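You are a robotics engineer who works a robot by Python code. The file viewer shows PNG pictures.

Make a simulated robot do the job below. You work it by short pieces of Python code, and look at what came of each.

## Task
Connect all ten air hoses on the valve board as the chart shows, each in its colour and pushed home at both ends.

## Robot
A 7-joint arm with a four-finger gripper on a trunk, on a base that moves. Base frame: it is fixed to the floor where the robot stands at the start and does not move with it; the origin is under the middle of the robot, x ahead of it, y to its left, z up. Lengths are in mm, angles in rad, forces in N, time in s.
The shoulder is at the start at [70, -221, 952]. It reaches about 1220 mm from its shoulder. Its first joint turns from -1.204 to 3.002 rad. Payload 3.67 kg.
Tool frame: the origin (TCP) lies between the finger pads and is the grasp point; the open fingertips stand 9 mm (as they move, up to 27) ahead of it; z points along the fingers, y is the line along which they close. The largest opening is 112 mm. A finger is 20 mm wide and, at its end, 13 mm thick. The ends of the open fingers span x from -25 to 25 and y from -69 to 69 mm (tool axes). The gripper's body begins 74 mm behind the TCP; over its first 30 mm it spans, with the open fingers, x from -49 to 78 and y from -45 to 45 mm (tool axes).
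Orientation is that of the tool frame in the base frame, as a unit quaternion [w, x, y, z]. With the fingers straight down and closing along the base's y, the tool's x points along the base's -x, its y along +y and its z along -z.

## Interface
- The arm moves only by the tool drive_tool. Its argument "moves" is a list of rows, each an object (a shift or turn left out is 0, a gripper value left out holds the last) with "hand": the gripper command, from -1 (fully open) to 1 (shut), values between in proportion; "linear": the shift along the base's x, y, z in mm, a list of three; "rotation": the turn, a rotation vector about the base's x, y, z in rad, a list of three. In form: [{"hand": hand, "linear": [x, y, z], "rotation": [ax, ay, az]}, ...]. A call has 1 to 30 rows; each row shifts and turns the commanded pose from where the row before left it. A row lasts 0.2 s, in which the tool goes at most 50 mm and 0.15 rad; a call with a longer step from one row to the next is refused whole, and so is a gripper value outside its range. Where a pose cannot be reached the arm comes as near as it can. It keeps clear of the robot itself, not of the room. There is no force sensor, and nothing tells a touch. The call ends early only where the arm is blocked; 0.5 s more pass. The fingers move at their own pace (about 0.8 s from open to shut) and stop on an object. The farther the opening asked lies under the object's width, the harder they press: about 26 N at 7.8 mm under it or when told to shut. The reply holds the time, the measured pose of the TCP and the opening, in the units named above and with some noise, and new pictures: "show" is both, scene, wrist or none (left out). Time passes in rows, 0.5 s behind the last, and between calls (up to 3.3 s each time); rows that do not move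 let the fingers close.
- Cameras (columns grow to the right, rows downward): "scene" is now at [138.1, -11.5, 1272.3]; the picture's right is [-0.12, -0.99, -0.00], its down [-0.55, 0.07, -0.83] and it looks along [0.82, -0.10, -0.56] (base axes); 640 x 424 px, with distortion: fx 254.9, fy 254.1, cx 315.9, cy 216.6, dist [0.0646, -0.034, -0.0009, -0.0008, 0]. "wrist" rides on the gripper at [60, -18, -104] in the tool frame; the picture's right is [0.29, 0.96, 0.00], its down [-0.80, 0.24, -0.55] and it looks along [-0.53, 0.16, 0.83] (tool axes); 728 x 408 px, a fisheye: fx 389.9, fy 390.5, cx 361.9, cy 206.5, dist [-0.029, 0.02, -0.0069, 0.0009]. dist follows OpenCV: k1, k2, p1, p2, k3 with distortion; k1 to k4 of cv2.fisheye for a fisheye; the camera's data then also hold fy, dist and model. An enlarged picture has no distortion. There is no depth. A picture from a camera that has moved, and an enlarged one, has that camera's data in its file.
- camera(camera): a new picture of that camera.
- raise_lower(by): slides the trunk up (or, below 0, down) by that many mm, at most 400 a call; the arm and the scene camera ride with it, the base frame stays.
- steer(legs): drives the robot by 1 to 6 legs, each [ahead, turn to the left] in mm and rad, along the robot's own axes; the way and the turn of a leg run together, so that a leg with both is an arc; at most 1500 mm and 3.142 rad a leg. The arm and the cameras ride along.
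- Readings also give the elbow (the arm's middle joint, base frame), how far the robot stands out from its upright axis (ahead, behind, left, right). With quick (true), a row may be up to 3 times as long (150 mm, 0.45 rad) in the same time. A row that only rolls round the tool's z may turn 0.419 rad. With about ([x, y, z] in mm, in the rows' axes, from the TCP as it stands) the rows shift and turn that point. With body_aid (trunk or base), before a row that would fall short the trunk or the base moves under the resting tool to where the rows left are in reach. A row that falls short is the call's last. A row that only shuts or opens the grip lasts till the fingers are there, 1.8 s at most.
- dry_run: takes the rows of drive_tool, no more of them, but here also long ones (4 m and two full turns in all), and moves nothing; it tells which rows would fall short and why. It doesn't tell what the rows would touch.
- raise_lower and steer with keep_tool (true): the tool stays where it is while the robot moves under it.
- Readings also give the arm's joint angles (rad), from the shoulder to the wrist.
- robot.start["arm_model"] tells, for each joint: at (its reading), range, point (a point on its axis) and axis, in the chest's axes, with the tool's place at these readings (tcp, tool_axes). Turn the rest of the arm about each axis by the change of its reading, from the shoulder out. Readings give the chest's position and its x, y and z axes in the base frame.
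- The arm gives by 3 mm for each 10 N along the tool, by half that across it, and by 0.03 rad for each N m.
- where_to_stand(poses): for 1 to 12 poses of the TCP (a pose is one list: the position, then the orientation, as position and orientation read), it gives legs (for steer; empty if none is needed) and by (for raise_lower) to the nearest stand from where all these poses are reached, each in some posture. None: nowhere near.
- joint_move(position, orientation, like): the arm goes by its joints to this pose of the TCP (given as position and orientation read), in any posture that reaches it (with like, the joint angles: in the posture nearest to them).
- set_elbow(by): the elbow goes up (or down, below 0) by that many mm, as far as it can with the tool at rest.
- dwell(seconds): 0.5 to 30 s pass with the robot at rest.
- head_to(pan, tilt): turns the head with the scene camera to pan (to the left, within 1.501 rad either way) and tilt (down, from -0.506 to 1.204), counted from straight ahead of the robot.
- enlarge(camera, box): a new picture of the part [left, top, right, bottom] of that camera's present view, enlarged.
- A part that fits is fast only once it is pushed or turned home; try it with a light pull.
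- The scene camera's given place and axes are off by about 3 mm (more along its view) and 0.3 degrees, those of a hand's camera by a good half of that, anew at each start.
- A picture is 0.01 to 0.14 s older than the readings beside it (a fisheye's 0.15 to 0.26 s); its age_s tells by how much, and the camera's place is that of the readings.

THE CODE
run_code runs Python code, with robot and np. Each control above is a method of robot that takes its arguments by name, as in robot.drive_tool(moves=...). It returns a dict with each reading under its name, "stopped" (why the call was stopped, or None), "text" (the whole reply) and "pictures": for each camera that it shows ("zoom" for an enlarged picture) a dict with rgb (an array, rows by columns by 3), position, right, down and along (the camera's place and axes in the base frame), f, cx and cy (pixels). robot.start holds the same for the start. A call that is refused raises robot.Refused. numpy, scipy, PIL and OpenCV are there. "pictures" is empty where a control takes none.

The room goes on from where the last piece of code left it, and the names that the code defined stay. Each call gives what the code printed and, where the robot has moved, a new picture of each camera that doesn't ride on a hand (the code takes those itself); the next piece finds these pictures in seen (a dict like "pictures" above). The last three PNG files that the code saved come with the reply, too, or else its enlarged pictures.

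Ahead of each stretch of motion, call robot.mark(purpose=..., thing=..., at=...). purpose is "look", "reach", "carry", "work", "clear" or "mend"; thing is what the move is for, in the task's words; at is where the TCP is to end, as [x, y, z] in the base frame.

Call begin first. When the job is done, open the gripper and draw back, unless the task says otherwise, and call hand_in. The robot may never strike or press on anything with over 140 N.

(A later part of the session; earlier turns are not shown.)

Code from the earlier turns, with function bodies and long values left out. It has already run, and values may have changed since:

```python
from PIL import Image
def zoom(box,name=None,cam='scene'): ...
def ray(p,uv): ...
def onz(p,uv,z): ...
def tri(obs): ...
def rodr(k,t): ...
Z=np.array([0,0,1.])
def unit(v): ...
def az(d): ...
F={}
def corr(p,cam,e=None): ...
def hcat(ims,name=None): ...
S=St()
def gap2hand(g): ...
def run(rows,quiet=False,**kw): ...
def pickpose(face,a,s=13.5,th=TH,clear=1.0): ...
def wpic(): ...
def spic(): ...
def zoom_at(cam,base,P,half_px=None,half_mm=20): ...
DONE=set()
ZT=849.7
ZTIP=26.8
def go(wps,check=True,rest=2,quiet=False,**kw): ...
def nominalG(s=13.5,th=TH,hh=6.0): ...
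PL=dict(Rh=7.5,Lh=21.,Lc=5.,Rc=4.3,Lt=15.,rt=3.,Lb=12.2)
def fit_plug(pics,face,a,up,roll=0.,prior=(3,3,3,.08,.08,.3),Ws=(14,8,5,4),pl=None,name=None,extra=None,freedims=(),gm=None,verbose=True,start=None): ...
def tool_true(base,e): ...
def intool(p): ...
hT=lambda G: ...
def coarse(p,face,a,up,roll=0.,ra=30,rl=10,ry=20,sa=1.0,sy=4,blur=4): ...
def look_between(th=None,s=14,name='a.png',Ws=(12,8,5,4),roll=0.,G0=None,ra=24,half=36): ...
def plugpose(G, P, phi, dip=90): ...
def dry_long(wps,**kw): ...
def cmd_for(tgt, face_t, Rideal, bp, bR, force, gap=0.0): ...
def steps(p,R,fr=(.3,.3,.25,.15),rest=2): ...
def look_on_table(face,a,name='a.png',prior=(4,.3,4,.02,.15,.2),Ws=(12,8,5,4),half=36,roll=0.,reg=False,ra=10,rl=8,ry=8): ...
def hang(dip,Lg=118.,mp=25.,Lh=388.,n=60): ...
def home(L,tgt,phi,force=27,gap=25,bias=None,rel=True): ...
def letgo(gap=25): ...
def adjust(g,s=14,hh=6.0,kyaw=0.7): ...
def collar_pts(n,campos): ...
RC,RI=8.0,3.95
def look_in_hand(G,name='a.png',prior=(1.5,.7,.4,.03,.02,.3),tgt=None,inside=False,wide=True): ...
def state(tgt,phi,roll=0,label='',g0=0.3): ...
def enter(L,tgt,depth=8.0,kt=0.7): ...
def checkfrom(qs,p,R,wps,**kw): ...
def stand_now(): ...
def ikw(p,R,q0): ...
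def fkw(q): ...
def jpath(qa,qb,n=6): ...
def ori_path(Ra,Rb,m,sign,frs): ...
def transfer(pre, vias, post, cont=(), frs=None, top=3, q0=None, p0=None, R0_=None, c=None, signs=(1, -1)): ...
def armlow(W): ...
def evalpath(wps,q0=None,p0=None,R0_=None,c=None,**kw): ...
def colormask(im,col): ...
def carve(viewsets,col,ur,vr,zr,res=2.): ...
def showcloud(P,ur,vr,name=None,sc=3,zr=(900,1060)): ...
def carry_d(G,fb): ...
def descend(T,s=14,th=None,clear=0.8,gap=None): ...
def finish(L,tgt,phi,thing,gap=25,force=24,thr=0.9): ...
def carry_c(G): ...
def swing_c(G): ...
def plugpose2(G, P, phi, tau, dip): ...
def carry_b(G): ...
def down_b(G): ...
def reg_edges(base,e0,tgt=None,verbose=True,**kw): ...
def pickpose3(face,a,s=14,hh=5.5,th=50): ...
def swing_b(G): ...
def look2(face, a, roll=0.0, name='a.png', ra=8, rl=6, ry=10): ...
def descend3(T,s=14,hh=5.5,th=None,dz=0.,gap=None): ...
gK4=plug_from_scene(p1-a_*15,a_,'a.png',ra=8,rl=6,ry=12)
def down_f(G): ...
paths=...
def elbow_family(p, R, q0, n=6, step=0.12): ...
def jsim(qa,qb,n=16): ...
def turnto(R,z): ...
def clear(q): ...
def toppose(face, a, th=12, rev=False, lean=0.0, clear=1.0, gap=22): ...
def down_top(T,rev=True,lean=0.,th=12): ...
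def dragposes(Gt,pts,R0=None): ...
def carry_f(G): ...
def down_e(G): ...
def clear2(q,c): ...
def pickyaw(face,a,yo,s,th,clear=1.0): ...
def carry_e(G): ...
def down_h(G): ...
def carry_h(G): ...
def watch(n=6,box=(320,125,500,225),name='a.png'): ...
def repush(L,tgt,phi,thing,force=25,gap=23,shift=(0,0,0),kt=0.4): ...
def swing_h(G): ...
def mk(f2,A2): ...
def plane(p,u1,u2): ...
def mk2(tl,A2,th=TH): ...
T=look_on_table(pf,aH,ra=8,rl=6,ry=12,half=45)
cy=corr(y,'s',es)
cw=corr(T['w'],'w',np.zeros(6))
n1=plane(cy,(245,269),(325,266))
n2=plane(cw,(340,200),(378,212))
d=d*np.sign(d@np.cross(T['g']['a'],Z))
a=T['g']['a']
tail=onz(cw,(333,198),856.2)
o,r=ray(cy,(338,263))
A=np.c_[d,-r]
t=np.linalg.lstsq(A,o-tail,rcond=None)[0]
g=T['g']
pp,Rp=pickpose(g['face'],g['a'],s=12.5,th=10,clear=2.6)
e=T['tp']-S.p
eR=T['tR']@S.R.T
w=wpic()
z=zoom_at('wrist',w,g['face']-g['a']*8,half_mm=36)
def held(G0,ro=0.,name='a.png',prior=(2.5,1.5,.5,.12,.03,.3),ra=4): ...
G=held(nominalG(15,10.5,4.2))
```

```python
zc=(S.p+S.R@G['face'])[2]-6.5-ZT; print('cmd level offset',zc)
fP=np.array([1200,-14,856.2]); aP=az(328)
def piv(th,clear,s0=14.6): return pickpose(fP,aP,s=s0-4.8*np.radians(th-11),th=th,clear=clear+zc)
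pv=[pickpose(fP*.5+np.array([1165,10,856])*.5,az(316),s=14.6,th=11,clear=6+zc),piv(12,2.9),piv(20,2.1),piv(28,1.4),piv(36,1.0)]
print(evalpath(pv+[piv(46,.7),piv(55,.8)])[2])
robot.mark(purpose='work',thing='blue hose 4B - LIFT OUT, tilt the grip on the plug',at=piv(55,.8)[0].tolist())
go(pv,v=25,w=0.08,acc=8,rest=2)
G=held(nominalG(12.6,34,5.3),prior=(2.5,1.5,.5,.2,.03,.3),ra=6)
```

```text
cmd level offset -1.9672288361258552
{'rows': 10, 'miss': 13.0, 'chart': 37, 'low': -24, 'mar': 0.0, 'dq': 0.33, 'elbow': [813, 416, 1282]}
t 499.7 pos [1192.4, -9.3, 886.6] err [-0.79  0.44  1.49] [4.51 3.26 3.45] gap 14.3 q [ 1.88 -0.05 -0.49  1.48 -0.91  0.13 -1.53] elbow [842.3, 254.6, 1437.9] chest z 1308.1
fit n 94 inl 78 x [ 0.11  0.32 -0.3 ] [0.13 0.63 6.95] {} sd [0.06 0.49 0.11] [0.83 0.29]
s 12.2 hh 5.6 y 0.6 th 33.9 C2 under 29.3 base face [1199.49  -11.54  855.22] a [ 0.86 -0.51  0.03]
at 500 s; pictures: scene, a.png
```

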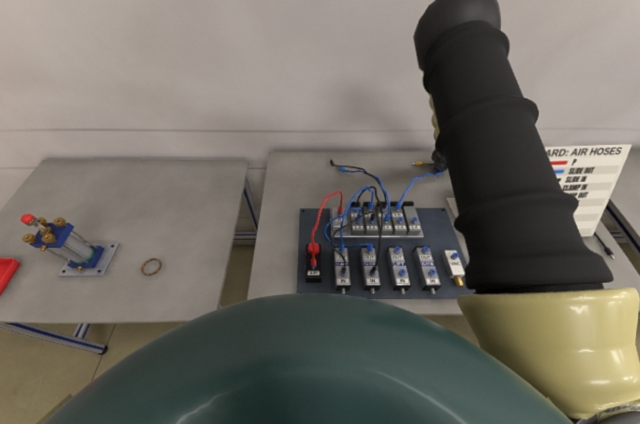

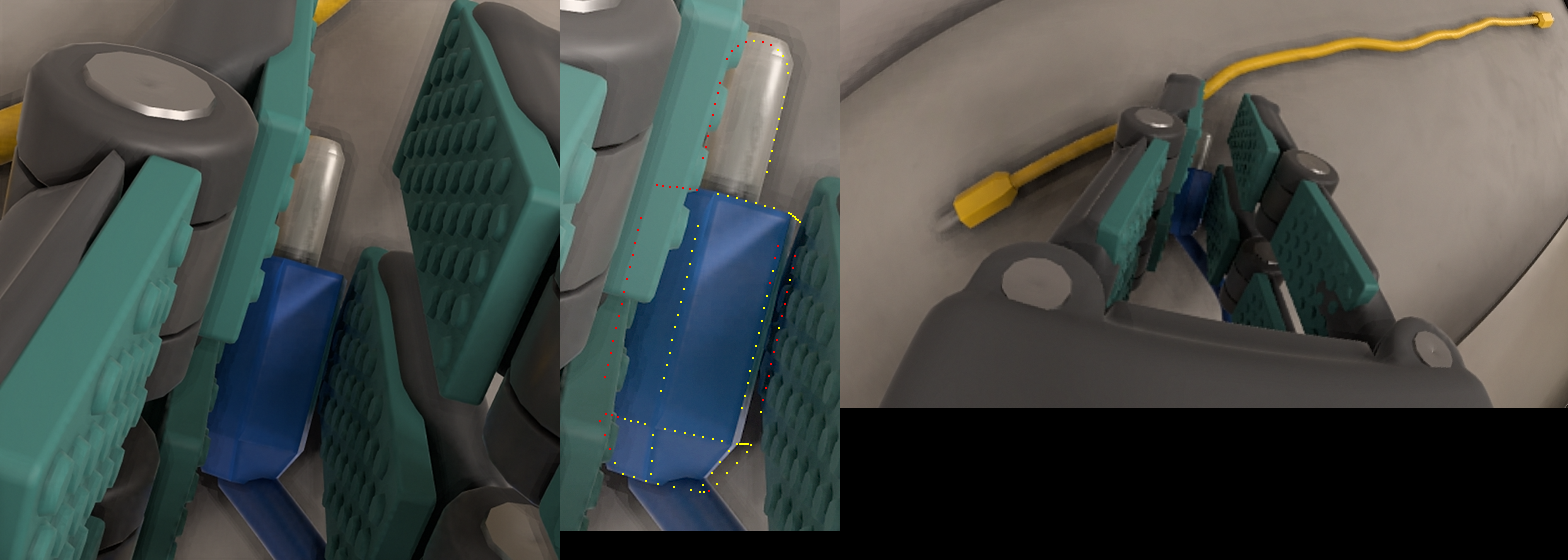

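```python
def piv2(f,A,th,clear): return pickpose(np.array([*f,856.2]),az(A),s=12.2-5*np.radians(th-34),th=th,clear=clear+zc)
for f,A,th in (((1200,-14),328,52),((1205,0),332,52),((1205,0),333,54),((1208,10),335,54)):
    fm=(np.array(f)+[1200,-14])/2
    pv=[piv2(fm,(A+328)/2,(th+36)/2,.9),piv2(f,A,th,1.0)]; c_,qs,info=evalpath(pv); print(f,A,th,info,qs[-1],dry_long(pv))
```

```text
(1200, -14) 328 52 {'rows': 4, 'miss': 0.2, 'chart': 60, 'low': -15, 'mar': 0.0, 'dq': 0.2, 'elbow': [812, 415, 1291]} [ 1.58 -0.4  -0.97  1.57 -0.31  0.41 -1.57] (5, 1, 'every row is in reach')
(1205, 0) 332 52 {'rows': 4, 'miss': 2.4, 'chart': 61, 'low': -14, 'mar': 0.0, 'dq': 0.21, 'elbow': [812, 416, 1294]} [ 1.58 -0.4  -0.96  1.58 -0.31  0.46 -1.62] (5, 1, 'every row is in reach')
(1205, 0) 333 54 {'rows': 5, 'miss': 14.3, 'chart': 59, 'low': -21, 'mar': 0.0, 'dq': 0.21, 'elbow': [812, 415, 1282]} [ 1.56 -0.4  -0.99  1.59 -0.23  0.49 -1.67] (5, 1, 'every row is in reach')
(1208, 10) 335 54 {'rows': 5, 'miss': 15.4, 'chart': 60, 'low': -21, 'mar': 0.0, 'dq': 0.22, 'elbow': [812, 415, 1286]} [ 1.57 -0.4  -0.97  1.59 -0.23  0.52 -1.7 ] (5, 1, 'every row is in reach')
at 500 s; pictures: scene
```

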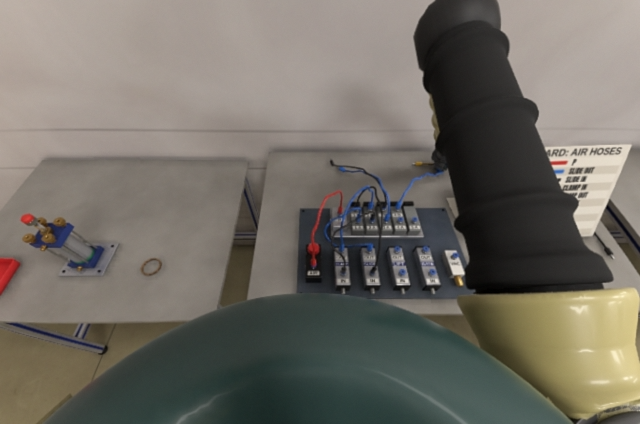

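```python
pv=[piv2((1201,-12),329.5,44,.8),piv2((1202,-10),331,53,.9)]
go(pv,v=25,w=0.07,acc=8,rest=2)
G=held(nominalG(10.8,50,6.0),ro=np.radians(10),prior=(2.5,1.5,.5,.2,.03,.4),ra=6)
```

```text
t 501.6 pos [1186.7, 0.6, 886.2] err [-0.52  2.41  1.47] [-3.44  3.24  2.52] gap 13.1 q [ 1.58 -0.39 -0.93  1.57 -0.22  0.45 -1.72] elbow [814.0, 411.4, 1301.3] chest z 1317.3
fit n 94 inl 71 x [-0.    0.95 -0.27] [-1.75  0.64  0.65] {} sd [0.2  0.61 0.12] [0.59 0.22]
s 9.1 hh 6.9 y 0.6 th 51.8 C2 under 21.9 base face [1199.     -7.62  858.25] a [ 0.89 -0.46  0.02]
at 502 s; pictures: scene, a.png
```

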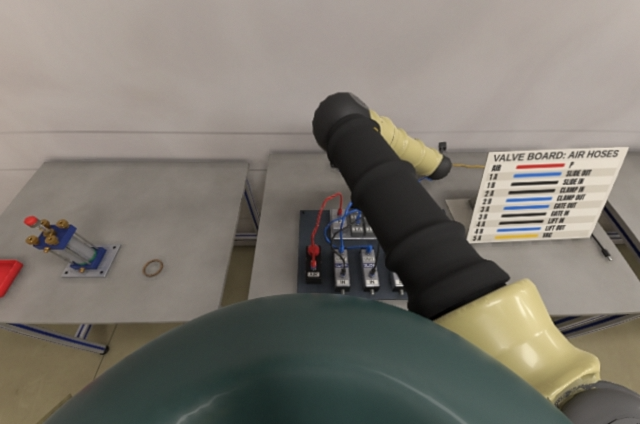

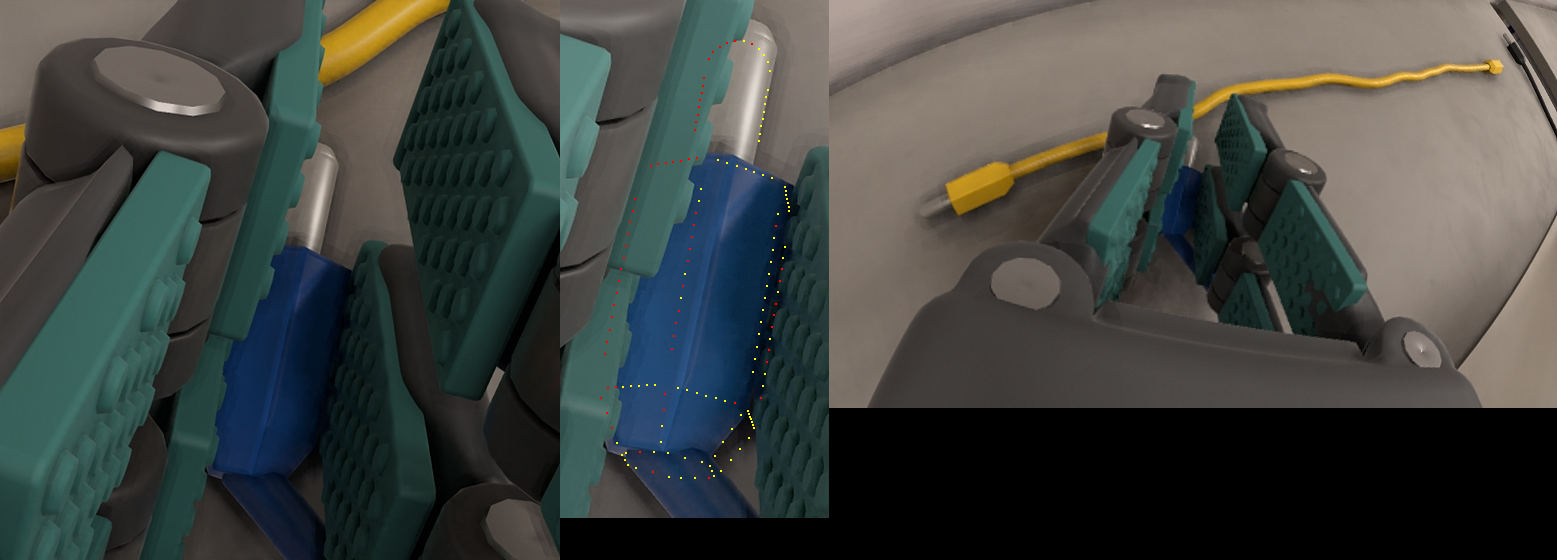

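```python
run([{'hand':1.0},{}])
for th_ in (40,48,55):
    G=held(nominalG(10.0,th_,7.0),ro=np.radians(30),prior=(2.5,2,.5,.2,.03,.1),ra=6,name='a.png' if th_==48 else None)
    if th_==48: G48=G
G=G48
```

```text
t 502.4 pos [1186.2, 0.4, 886.1] err [-1.02  2.21  1.37] [-2.13  4.75  0.57] gap 13.1 q [ 1.58 -0.39 -0.93  1.57 -0.22  0.45 -1.72] elbow [814.0, 411.4, 1301.3] chest z 1317.4
fit n 65 inl 53 x [ 0.08 -0.71  0.25] [-3.44  1.46 -0.29] {} sd [0.15 0.74 0.16] [0.85 0.34]
s 11.2 hh 6.4 y 0.2 th 43.4 C2 under 25.1 base face [1200.4    -7.82  857.41] a [ 0.87 -0.47  0.16]
fit n 71 inl 62 x [0.25 0.28 0.16] [ 2.88 -0.3  -0.55] {} sd [0.18 0.59 0.13] [0.79 0.25]
s 10.6 hh 7.3 y 0.1 th 45.1 C2 under 24.7 base face [1200.01   -7.56  857.91] a [ 0.87 -0.47  0.13]
fit n 59 inl 51 x [-0.12  0.15  0.56] [ 4.14 -0.53 -2.38] {} sd [0.38 0.8  0.17] [1.01 0.39]
s 9.9 hh 7.2 y 0.1 th 50.9 C2 under 21.7 base face [1200.1    -7.55  856.8 ] a [ 0.86 -0.5   0.03]
at 502 s; pictures: scene, a.png
```

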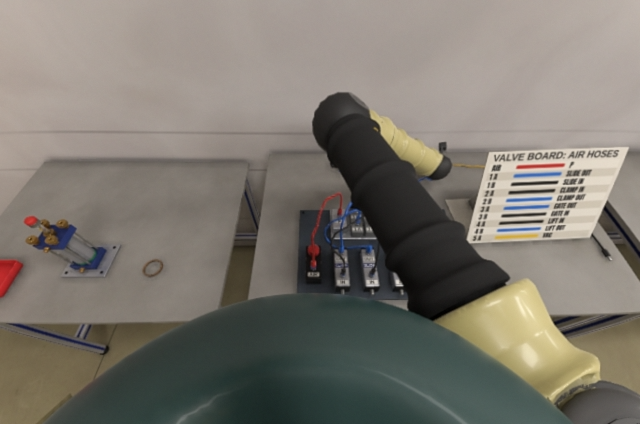

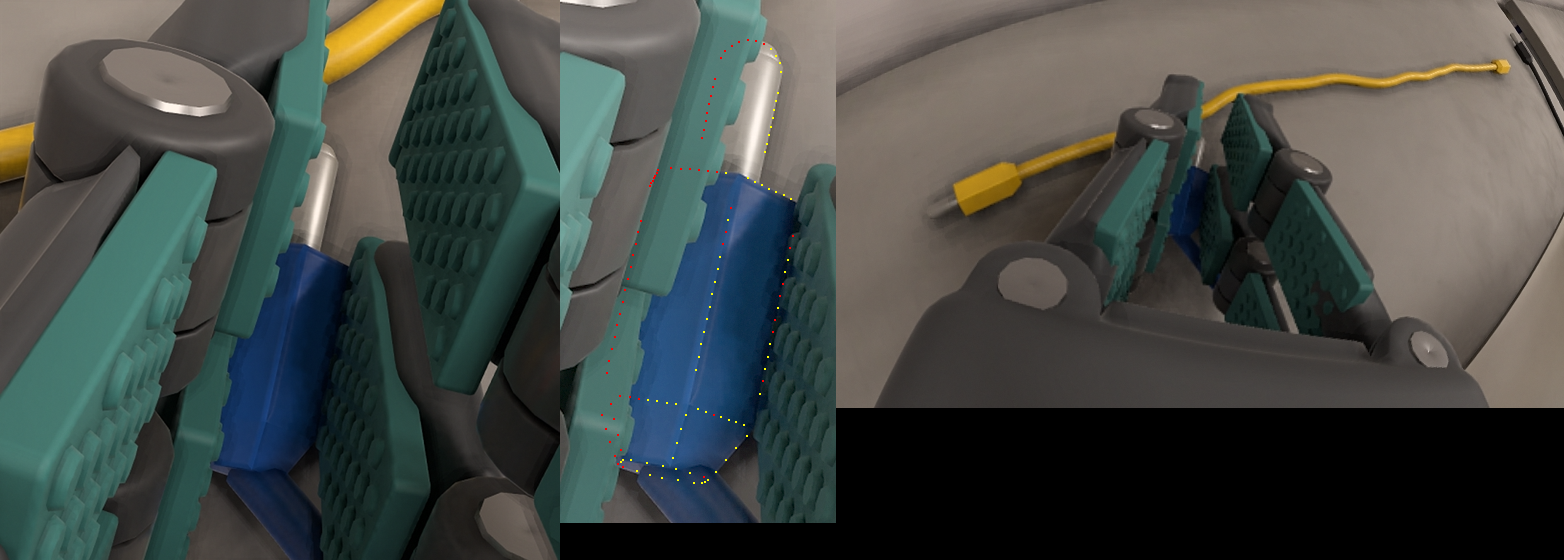

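```python
print(RC,RI,PL, S.last['trunk travel left (down, up)'])
c1=S.p+S.R@[-25,0,ZTIP]
for dth,dy,sh in ((7,0,0),(7,4,8),(7,8,20),(8,12,40)):
    R_=rodr(Z,np.radians(dy))@rodr(S.R[:,1],np.radians(dth))@S.R
    print(np.degrees(np.arcsin(R_[2,0])).round(1),end=' ')
    pv=[(c1+[0.2*sh,sh,0]-R_@[-25,0,ZTIP],R_)]; c_,qs,info=evalpath(pv); print(info,qs[-1],dry_long(pv))
```

```text
8.0 3.95 {'Rh': 7.5, 'Lh': 21.0, 'Lc': 5.0, 'Rc': 4.45, 'Lt': 15.0, 'rt': 3.0, 'Lb': 12.2} [-766.0, 74.0]
60.0 {'rows': 3, 'miss': 28.3, 'chart': 58, 'low': -41, 'mar': 0.0, 'dq': 0.13, 'elbow': [810, 415, 1265]} [ 1.5  -0.4  -1.    1.59  0.06  0.51 -1.86] (3, 1, 'every row is in reach')
60.0 {'rows': 3, 'miss': 22.7, 'chart': 56, 'low': -41, 'mar': 0.0, 'dq': 0.12, 'elbow': [810, 415, 1267]} [ 1.51 -0.4  -0.99  1.6   0.03  0.58 -1.88] (3, 1, 'every row is in reach')
60.0 {'rows': 3, 'miss': 21.4, 'chart': 55, 'low': -40, 'mar': 0.0, 'dq': 0.11, 'elbow': [810, 416, 1271]} [ 1.52 -0.4  -0.98  1.61  0.    0.64 -1.91] (4, 1, 'every row is in reach')
61.0 {'rows': 4, 'miss': 23.9, 'chart': 59, 'low': -42, 'mar': 0.0, 'dq': 0.1, 'elbow': [811, 416, 1280]} [ 1.54 -0.4  -0.94  1.62  0.02  0.7  -1.99] (4, 1, 'every row is in reach')
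at 502 s; pictures: scene
```

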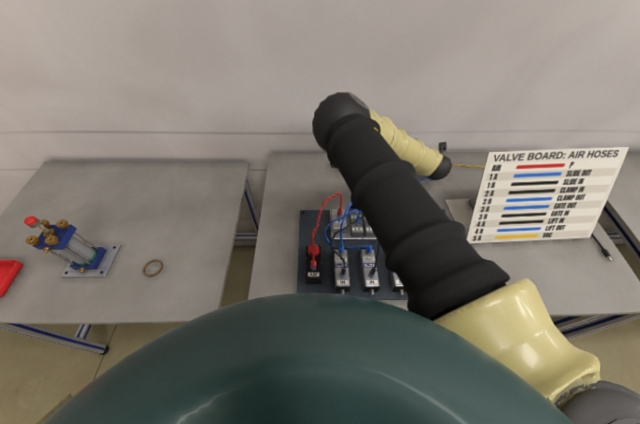

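```python
R_=rodr(Z,np.radians(3))@rodr(S.R[:,1],np.radians(7.5))@S.R
run([{'hand':gap2hand(11.0)}],quiet=True)
go([(c1+[1,4,-0.6]-R_@[-25,0,ZTIP],R_)],v=20,w=0.05,acc=8,rest=1)
run([{'hand':1.0},{}])
for th_ in (46,52,58):
    G=held(nominalG(9.8,th_,7.3),ro=np.radians(30),prior=(2.5,2,.5,.2,.03,.1),ra=6,name='a.png' if th_==52 else None)
    if th_==52: G48=G
G=G48
```

```text
t 504.4 pos [1183.7, 3.8, 884.3] err [-0.18 -0.14  1.31] [ 0.95 -0.15  3.67] gap 13.1 q [ 1.53 -0.41 -0.95  1.6   0.08  0.57 -1.96] elbow [813.4, 417.2, 1283.5] chest z 1321.8
t 505.1 pos [1183.6, 4.1, 884.3] err [-0.28  0.16  1.31] [-1.35 -2.43  2.53] gap 13.1 q [ 1.53 -0.41 -0.95  1.6   0.09  0.57 -1.96] elbow [810.4, 422.9, 1279.2] chest z 1321.7
fit n 70 inl 63 x [-0.02  0.24  0.19] [-3.75  1.6  -0.73] {} sd [0.21 0.72 0.16] [0.85 0.29]
s 10.3 hh 7.6 y 0.1 th 49.7 C2 under 22.0 base face [1200.75   -3.02  858.23] a [ 0.89 -0.42  0.19]
fit n 66 inl 57 x [-0.13  0.86  0.06] [ 0.82 -0.05 -0.24] {} sd [0.31 0.74 0.16] [0.8  0.27]
s 9.8 hh 8.2 y 0.1 th 51.2 C2 under 21.6 base face [1200.45   -2.8   858.51] a [ 0.89 -0.43  0.16]
fit n 77 inl 58 x [ 0.25  1.   -0.06] [ 2.16 -0.66  2.21] {} sd [0.42 0.79 0.15] [0.79 0.3 ]
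s 8.4 hh 8.4 y -0.6 th 55.8 C2 under 19.7 base face [1200.1    -1.96  857.88] a [ 0.9  -0.42  0.08]
at 505 s; pictures: scene, a.png
```

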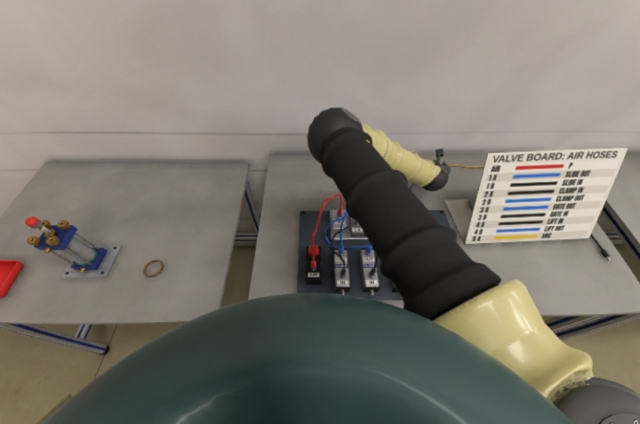

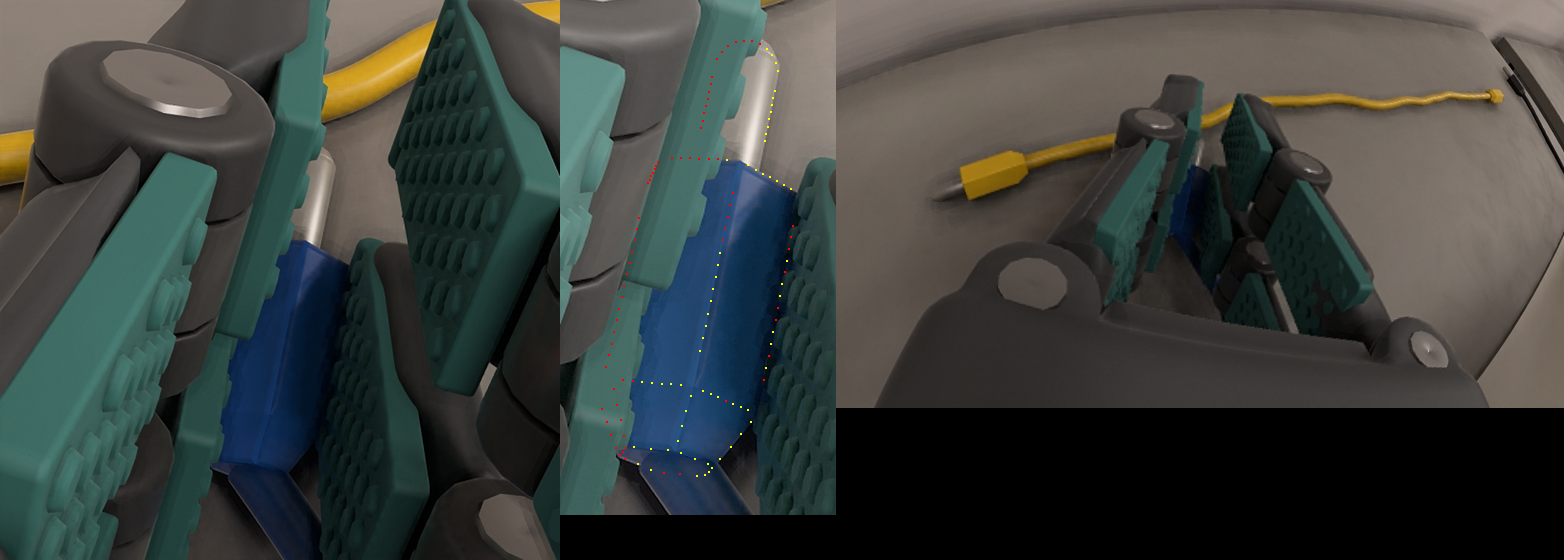

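```python
G=dict(G48); G['roll']=np.radians(30); G['face']=G['face']*[1,0,1]; t_=np.radians(50.5); G['a']=np.array([np.cos(t_),0,np.sin(t_)])
fnow=S.p+S.R@G['face']; print(fnow)
sw=[plugpose(G,*x) for x in [(fnow+[-14,14,45],333,4),((1120,110,985),325,36),((1010,205,1080),302,68),((870,203,1075),284,85),((785,204,995),277,90),(F['LIFT OUT']+[0,0,24],276.5,90)]]
c_,qs,info=evalpath(sw); print(info,qs[-1]); print(dry_long(sw))
```

```text
[1201.27   -4.54  857.68]
{'rows': 20, 'miss': 0.1, 'chart': 60, 'low': -20, 'mar': 0.01, 'dq': 0.25, 'elbow': [631, -201, 1510]} [ 2.34  0.94  0.04  2.22 -0.25 -0.35 -1.93]
(22, 1, 'every row is in reach')
at 505 s; pictures: scene
```

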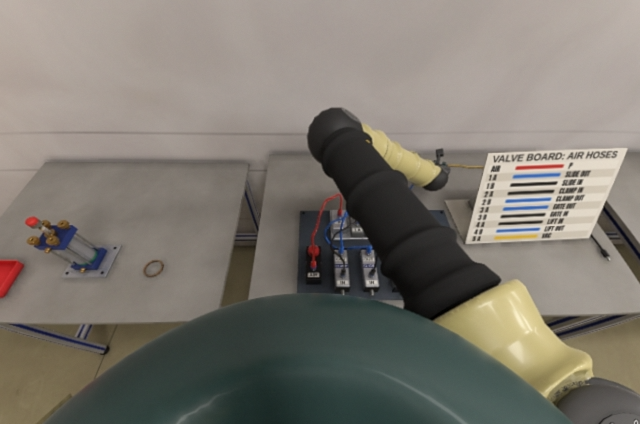

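```python
sw=[plugpose(G,*x) for x in [(fnow+[-14,14,45],333,4),((1120,110,990),325,36),((1010,200,1105),302,68),((870,200,1105),284,85),((785,204,1005),277,90),(F['LIFT OUT']+[0,0,24],276.5,90)]]
print(evalpath(sw)[2])
robot.mark(purpose='carry',thing='blue hose 4B - LIFT OUT',at=sw[-1][0].tolist())
go(sw)
L=look_in_hand(G,tgt='LIFT OUT',prior=(1.5,1.2,.5,.05,.05,.1))
z1=zoom([300,110,460,290],'b.png','scene')
```

```text
{'rows': 20, 'miss': 0.1, 'chart': 60, 'low': -20, 'mar': 0.01, 'dq': 0.25, 'elbow': [632, -201, 1510]}
t 510.0 pos [770.6, 178.9, 949.5] err [-0.71  1.62 -1.13] [ 1.65 -0.87  6.51] gap 13.1 q [ 2.37  0.9   0.01  2.23 -0.14 -0.35 -2.03] elbow [636.9, -187.6, 1516.7] chest z 1313.3
edges ['LIFT IN 51/58', 'LIFT OUT 25/31', 'GATE IN 27/60', '2A 28/31', '2B 15/27', '3A 24/30', '3B 18/28', '4A 31/59', '4B 22/32'] e [-0.34 -1.78  0.76 -1.36 -1.08  0.43]
fit n 66 inl 57 x [0.27 0.18 0.01] [ 1.32 -0.39 -0.18] {} sd [0.21 0.62 0.14] [0.58 0.27]
holes 3 tool-cmd [-0.53 -0.11 -0.24] [3.82 0.86 6.08] | tilt [ 0.5  -1.05] th 49.2
tip - hole [-0.5 -0.7 11.4] face above collar 23.6
at 510 s; pictures: scene, a.png, b.png
```

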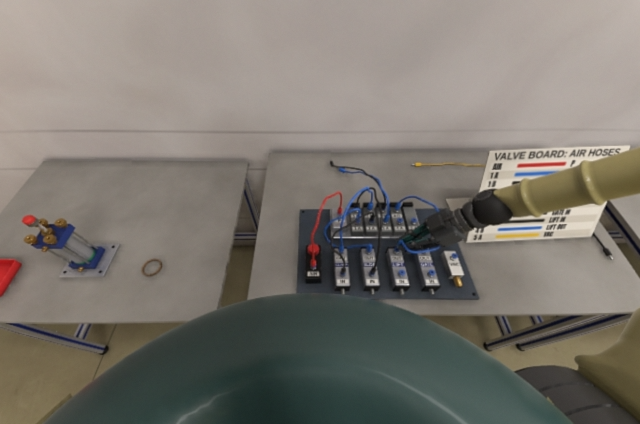

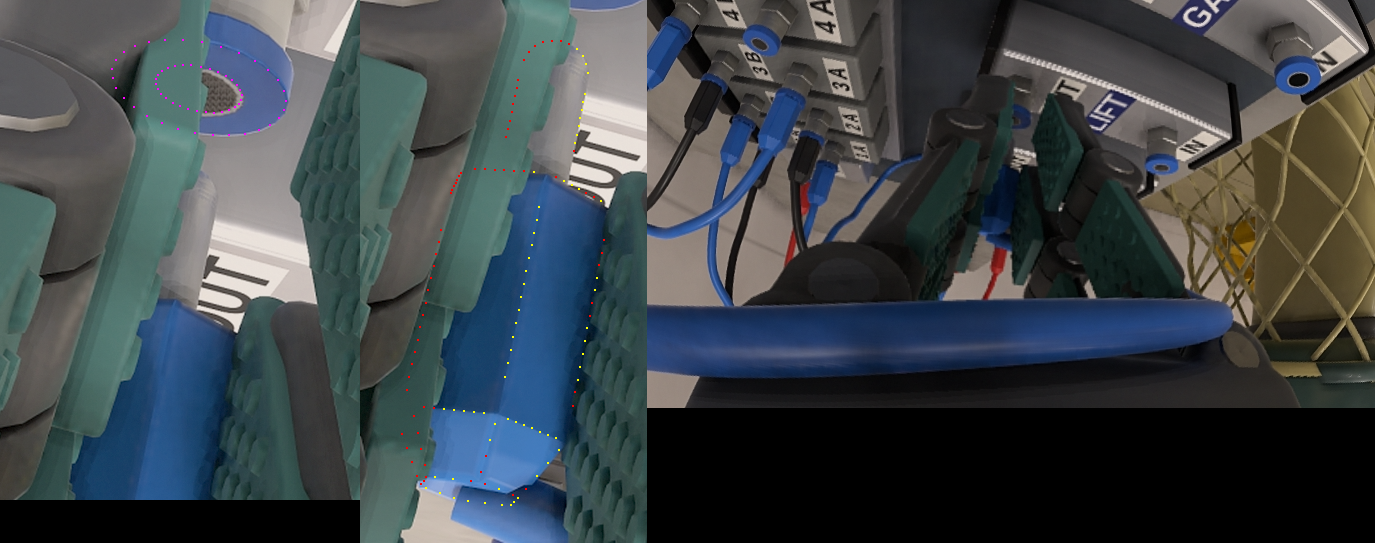

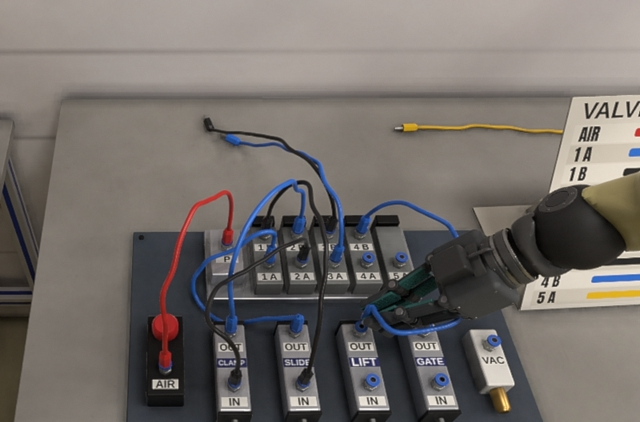

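```python
G=dict(L['g']); robot.mark(purpose='work',thing='blue hose 4B - LIFT OUT, push the plug home',at=(S.p-[0,0,24]).tolist())
enter(L,'LIFT OUT'); L=look_in_hand(G,tgt='LIFT OUT',inside=True)
```

```text
t 511.5 pos [772.0, 177.1, 936.2] err [ 0.03 -0.53  1.55] [ 3.42 -3.75 -0.21] gap 13.1 q [ 2.32  0.93  0.04  2.21 -0.14 -0.35 -2.04] elbow [635.6, -197.4, 1499.1] chest z 1313.3
edges ['SLIDE IN 0/0', 'SLIDE OUT 0/2', 'LIFT IN 45/58', 'LIFT OUT 19/27', 'GATE IN 29/59', '2A 25/30', '2B 14/27', '3A 23/27', '3B 17/29', '4A 31/61'] e [-1.15 -1.64  1.2   0.44  0.06 -0.27]
fit n 68 inl 63 x [-0.26  0.06 -0.02] [-1.44  0.23 -0.02] {} sd [0.15 0.44 0.11] [0.6  0.25]
holes 3 tool-cmd [-0.78 -0.37  3.1 ] [ 4.84 -4.95 -0.71] | tilt [0.08 1.15] th 50.6
tip - hole [-0.04  0.28 -0.58] face above collar 11.62
at 512 s; pictures: scene, a.png
```

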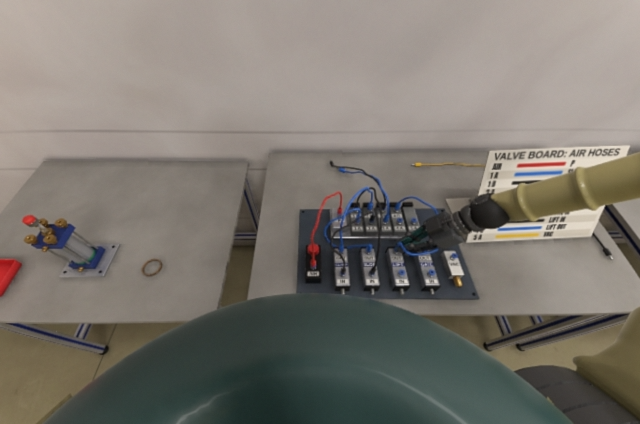

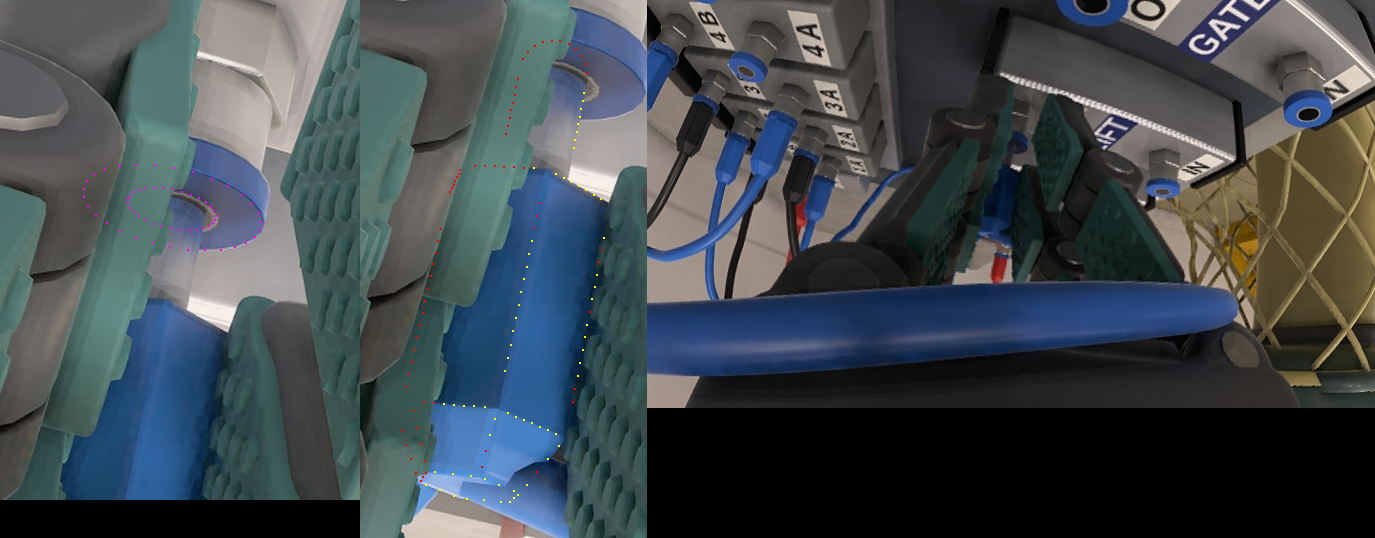

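```python
finish(L,'LIFT OUT',276.5,'blue hose 4B - LIFT OUT',gap=23,thr=0.6)
```

```text
t 513.0 pos [771.7, 177.5, 928.7] err [-0.1  -1.65 10.32] [19.49  1.3   4.  ] gap 13.1 q [ 2.3   0.92  0.05  2.2  -0.15 -0.34 -2.04] elbow [644.1, -193.9, 1498.5] chest z 1313.3
push gap 2.75 inl 54 tool-cmd [-0.37 -1.72 10.69] rot [20.05  0.53  4.86] face in tool [-12.24  -0.03  29.16]
NOT HOME
at 513 s; pictures: scene, a.png
```

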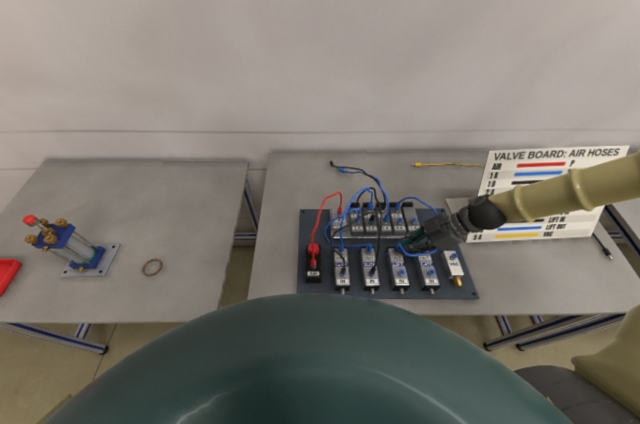

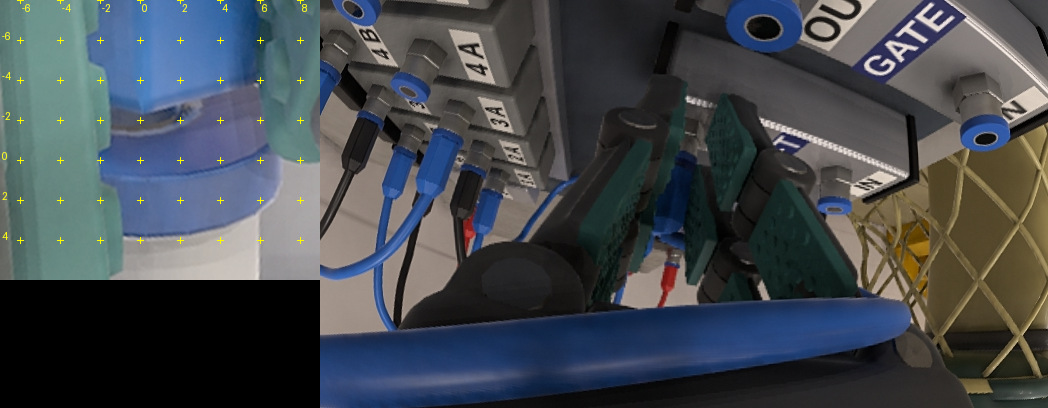

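```python
s=spic(); y=zoom_at('scene',s,F['LIFT OUT']+[0,0,3],half_px=12); Image.fromarray(y['rgb']).point(lambda v:int(255*(v/255)**0.7)).resize((1280,844)).save('a.png')
w=wpic(); tp,tR=tool_true(w,np.zeros(6)); z=zoom_at('wrist',w,F['LIFT OUT']+[0,0,-4],half_mm=30); Image.fromarray(z['rgb']).point(lambda v:int(255*(v/255)**0.7)).save('b.png')
```

```text
at 513 s; pictures: a.png, b.png
```

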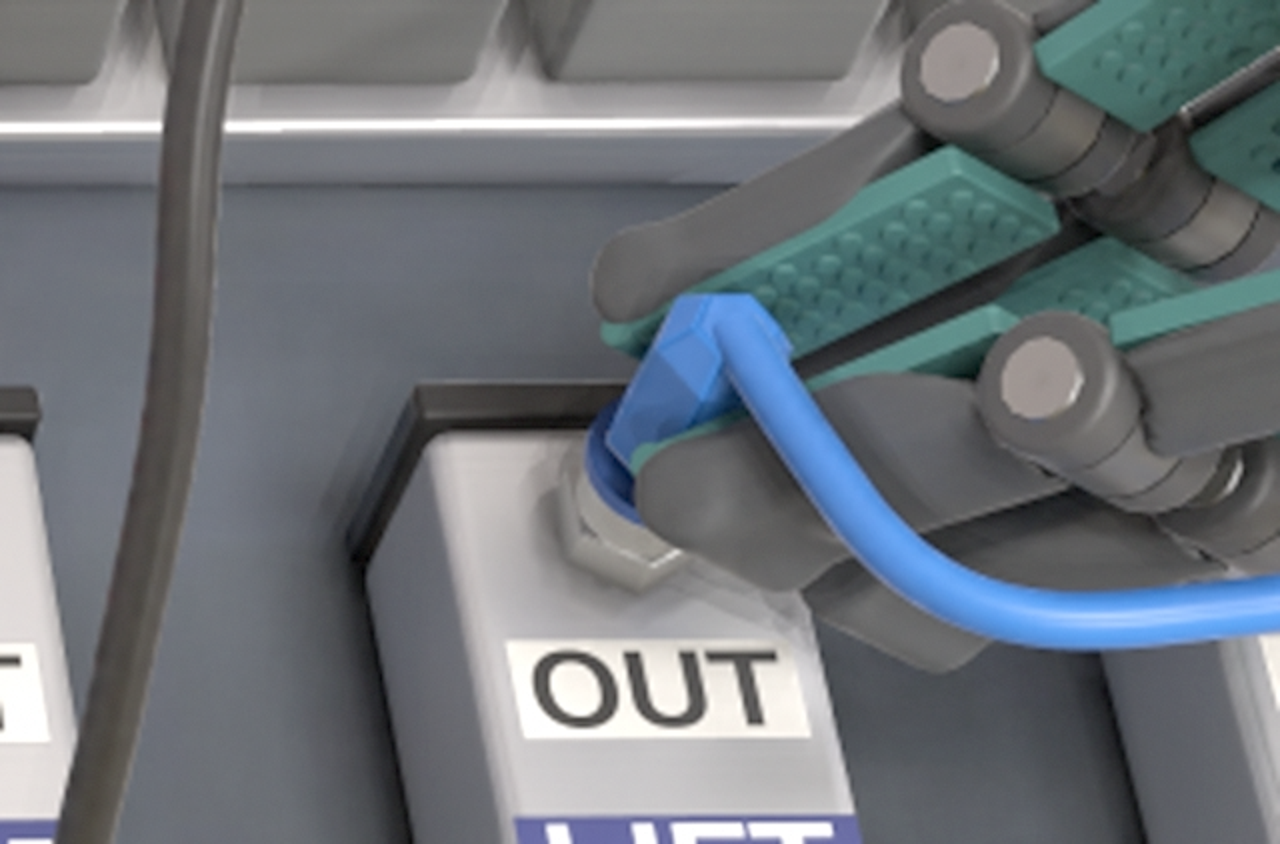

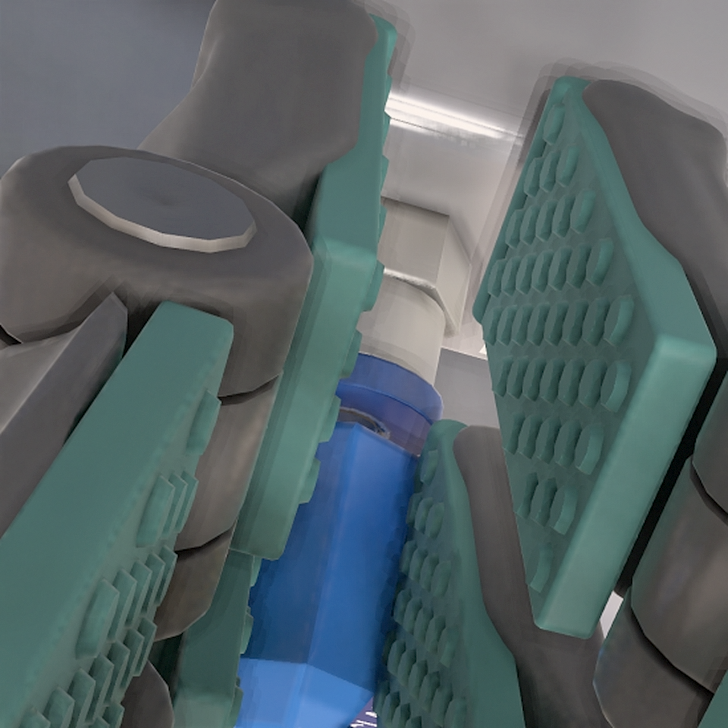

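```python
tgt,Rid,bp,bR,phi,roll=S.ins
robot.mark(purpose='mend',thing='blue hose 4B - LIFT OUT, grip higher and push home',at=(S.p+[0,0,3]).tolist())
p1,R1=cmd_for(tgt,S.face_t,Rid,bp,bR,3,gap=2.75)
rows=steps(p1,R1,fr=(.6,.4),rest=0)+[{'hand':gap2hand(20)}]+[{'linear':(np.array([0,0,2.6])+az(276.5)*0.4).tolist()} for _ in range(2)]+[{},{'hand':1.0},{}]
run(rows)
G2=nominalG(14.6,50.5,7.5); G2['roll']=np.radians(30)
L=look_in_hand(G2,tgt='LIFT OUT',inside=True,prior=(2.5,1.5,.5,.04,.03,.2))
d=L['g']['face']-np.array([-25,0,ZTIP]); print('s',d@L['g']['a'],'hh',d@hT(L['g']))
```

```text
t 515.3 pos [771.4, 179.5, 933.1] err [-0.72  2.64  1.73] [-1.31 -1.34  5.3 ] gap 13.1 q [ 2.31  0.92  0.04  2.21 -0.15 -0.34 -2.03] elbow [644.5, -193.5, 1498.9] chest z 1313.5
edges ['SLIDE IN 0/0', 'SLIDE OUT 0/0', 'LIFT IN 37/58', 'LIFT OUT 20/26', 'GATE IN 25/59', '2A 24/32', '2B 12/25', '3A 25/29', '3B 14/31', '4A 40/63'] e [-1.37 -0.63  1.43 -0.53 -0.31  0.5 ]
fit n 72 inl 63 x [-0.32  0.67 -0.12] [ 2.13 -0.12  4.17] {} sd [0.22 0.54 0.11] [0.68 0.31]
holes 4 tool-cmd [-0.48  1.24  1.86] [-2.28 -1.08  5.59] | tilt [ 0.09 -1.64] th 48.4
tip - hole [ 0.3   0.13 -9.75] face above collar 2.44
s 14.577192039914728 hh 8.007972346803438
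at 515 s; pictures: scene, a.png
```

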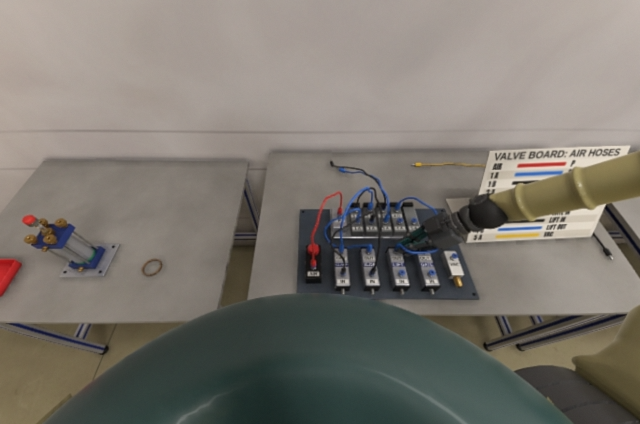

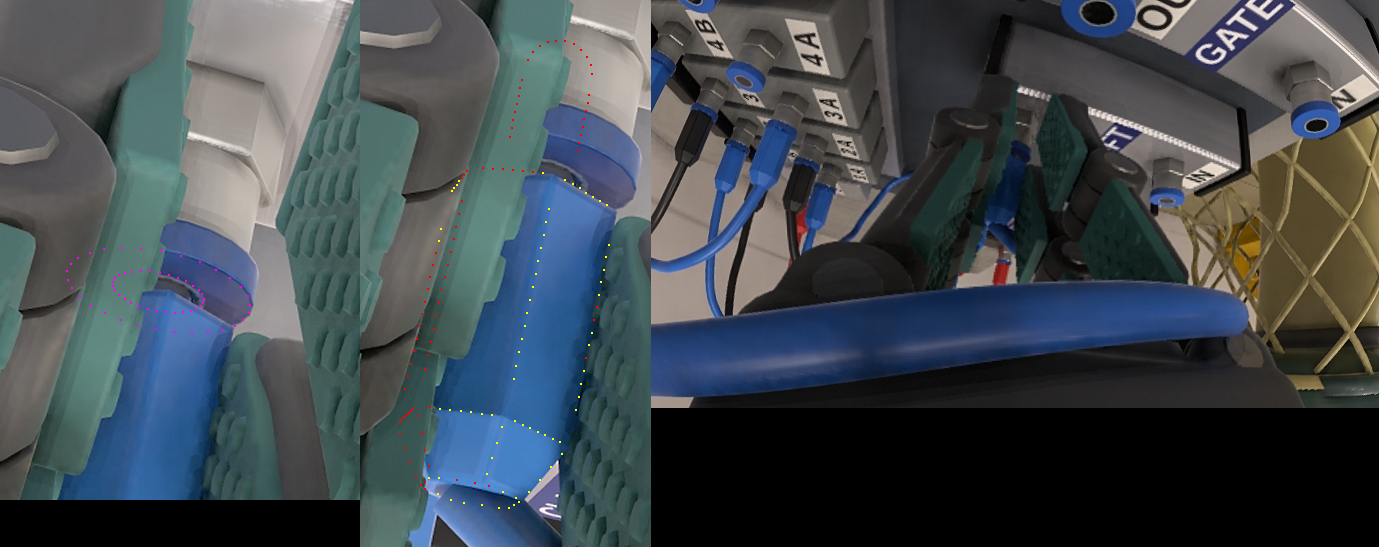

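```python
robot.mark(purpose='work',thing='blue hose 4B - LIFT OUT, push the plug home',at=(S.p-[0,0,3]).tolist())
repush(L,'LIFT OUT',276.5,'blue hose 4B - LIFT OUT',force=25,gap=23,kt=0.2)
```

```text
t 516.4 pos [772.0, 177.3, 930.0] err [ 0.39 -0.81  7.16] [13.59 -3.08 -0.65] gap 13.1 q [ 2.3   0.92  0.04  2.21 -0.11 -0.34 -2.07] elbow [646.7, -195.7, 1497.4] chest z 1313.0
push gap -0.35 inl 43 tool-cmd [-0.31 -0.03  7.36] rot [15.41 -2.71 -0.87] face in tool [-8.83  0.08 31.71]
t 517.5 pos [772.5, 177.9, 929.9] err [0.57 0.51 2.27] [-3.56 -5.57  0.71] gap 23.3 q [ 2.31  0.92  0.04  2.21 -0.12 -0.34 -2.07] elbow [645.7, -194.5, 1498.8] chest z 1312.7
released gap 0.13 inl 95 tool-cmd [-0.07  0.05  3.11] rot [ 0.07 -4.97  0.45] face in tool [-9.49  0.51 32.44]
at 518 s; pictures: scene, a.png
```

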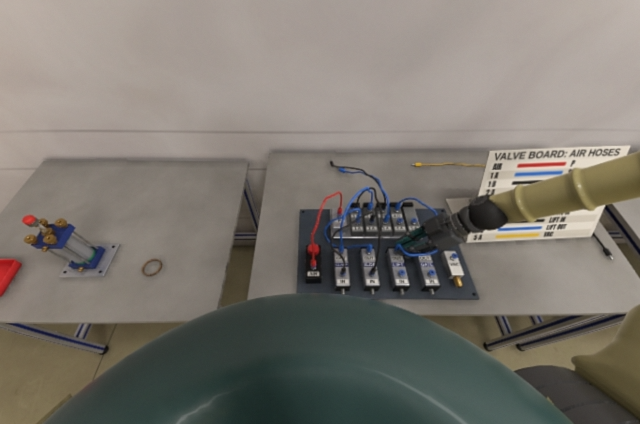

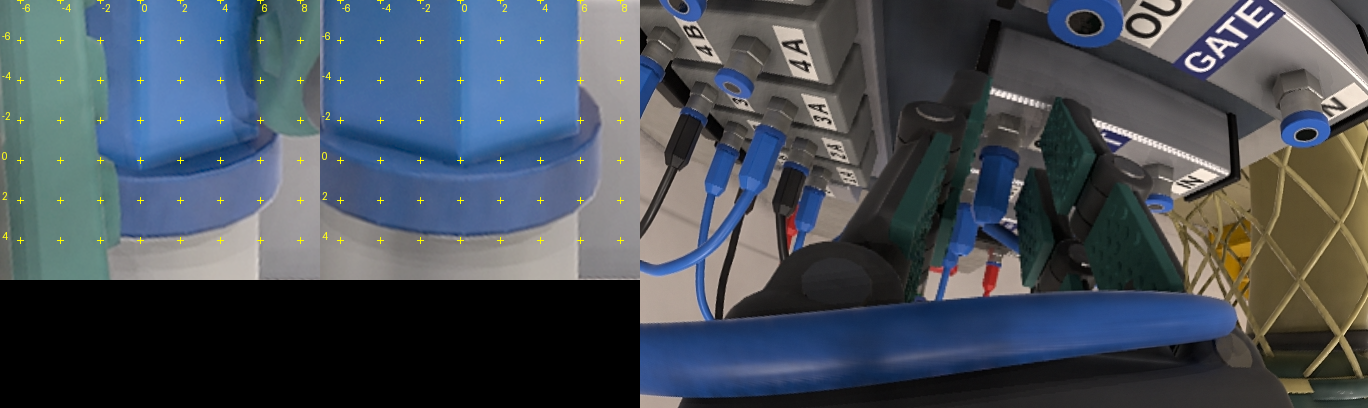

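```python
print(DONE); print(gK4['face'],gK4['a']); 
for k,v in paths.items(): print(k,[ (np.round(x[0]).tolist(),np.round(x[1][:,2],2).tolist()) for x in v] if isinstance(v,list) else v)
s=spic(); Image.fromarray(s['rgb']).resize((1280,848),Image.LANCZOS).save('a.png')
print(S.last['robot x, y, heading'],S.last['head pan, tilt'])
```

```text
{'P', '2B', 'CLAMP IN', '3A', 'AIR', 'LIFT OUT', '1A', '2A', '1B', 'SLIDE IN', '4B', '3B', 'SLIDE OUT', 'CLAMP OUT'}
[ 851.11 -479.17  856.2 ] [-0.99 -0.11  0.  ]
Traceback (most recent call last):
  File "code290", line 3, in <module>
    for k,v in paths.items(): print(k,[ (np.round(x[0]).tolist(),np.round(x[1][:,2],2).tolist()) for x in v] if isinstance(v,list) else v)
                                                                          ~~~~^^^^^
TypeError: 'int' object is not subscriptable
at 518 s; pictures: none, as the robot has not moved
```

```python
for k,v in paths.items(): print(k,v)
s=spic(); Image.fromarray(s['rgb']).resize((1280,848),Image.LANCZOS).save('a.png')
print(S.last['robot x, y, heading'],S.last['head pan, tilt'], S.last['chest position'])
print({k:np.round(v).tolist() for k,v in F.items()})
```

```text
A [((715, -478, 905), 174, 6), ((600, -450, 1020), 165, 28), ((590, -280, 1080), 135, 40), ((690, -60, 1150), 125, 50), ((790, 130, 1245), 150, 57), ((930, 290, 1250), 205, 58), ((975, 335, 1215), 230, 60)]
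B [((715, -478, 905), 174, 6), ((620, -460, 1060), 170, 32), ((620, -300, 1140), 160, 48), ((700, -40, 1205), 165, 55), ((800, 150, 1250), 190, 58), ((940, 300, 1245), 218, 58), ((975, 335, 1215), 230, 60)]
C [((715, -478, 900), 174, 4), ((540, -450, 950), 165, 14), ((600, -250, 1000), 115, 25), ((740, -20, 1100), 110, 42), ((830, 140, 1235), 140, 55), ((930, 290, 1250), 205, 58), ((975, 335, 1215), 230, 60)]
D [((715, -478, 905), 174, 6), ((640, -460, 1060), 176, 32), ((650, -300, 1150), 178, 50), ((700, -40, 1215), 186, 56), ((800, 150, 1250), 205, 58), ((940, 300, 1245), 224, 58), ((975, 335, 1215), 230, 60)]
E [((715, -478, 905), 174, 6), ((600, -470, 1040), 180, 30), ((640, -300, 1130), 190, 46), ((730, -60, 1200), 205, 54), ((830, 130, 1245), 218, 58), ((940, 300, 1245), 228, 58), ((975, 335, 1215), 230, 60)]
[250.3, 403.0, 0.105] [0.002, 0.948] [250.5, 402.3, 1312.7]
{'CLAMP IN': [675.0, 366.0, 912.0], 'CLAMP OUT': [749.0, 374.0, 912.0], 'SLIDE IN': [685.0, 281.0, 912.0], 'SLIDE OUT': [758.0, 290.0, 912.0], 'LIFT IN': [695.0, 197.0, 912.0], 'LIFT OUT': [768.0, 205.0, 912.0], 'GATE IN': [704.0, 112.0, 912.0], 'GATE OUT': [778.0, 121.0, 912.0], '1A': [859.0, 326.0, 920.0], '1B': [909.0, 332.0, 920.0], '2A': [864.0, 281.0, 920.0], '2B': [914.0, 287.0, 920.0], '3A': [869.0, 235.0, 920.0], '3B': [919.0, 241.0, 920.0], '4A': [875.0, 189.0, 920.0], '4B': [924.0, 195.0, 920.0], '5A': [880.0, 144.0, 920.0], 'P': [882.0, 386.0, 920.0], 'AIR': [687.0, 453.0, 916.0], 'VAC': [770.0, 34.0, 906.0]}
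at 518 s; pictures: a.png
```

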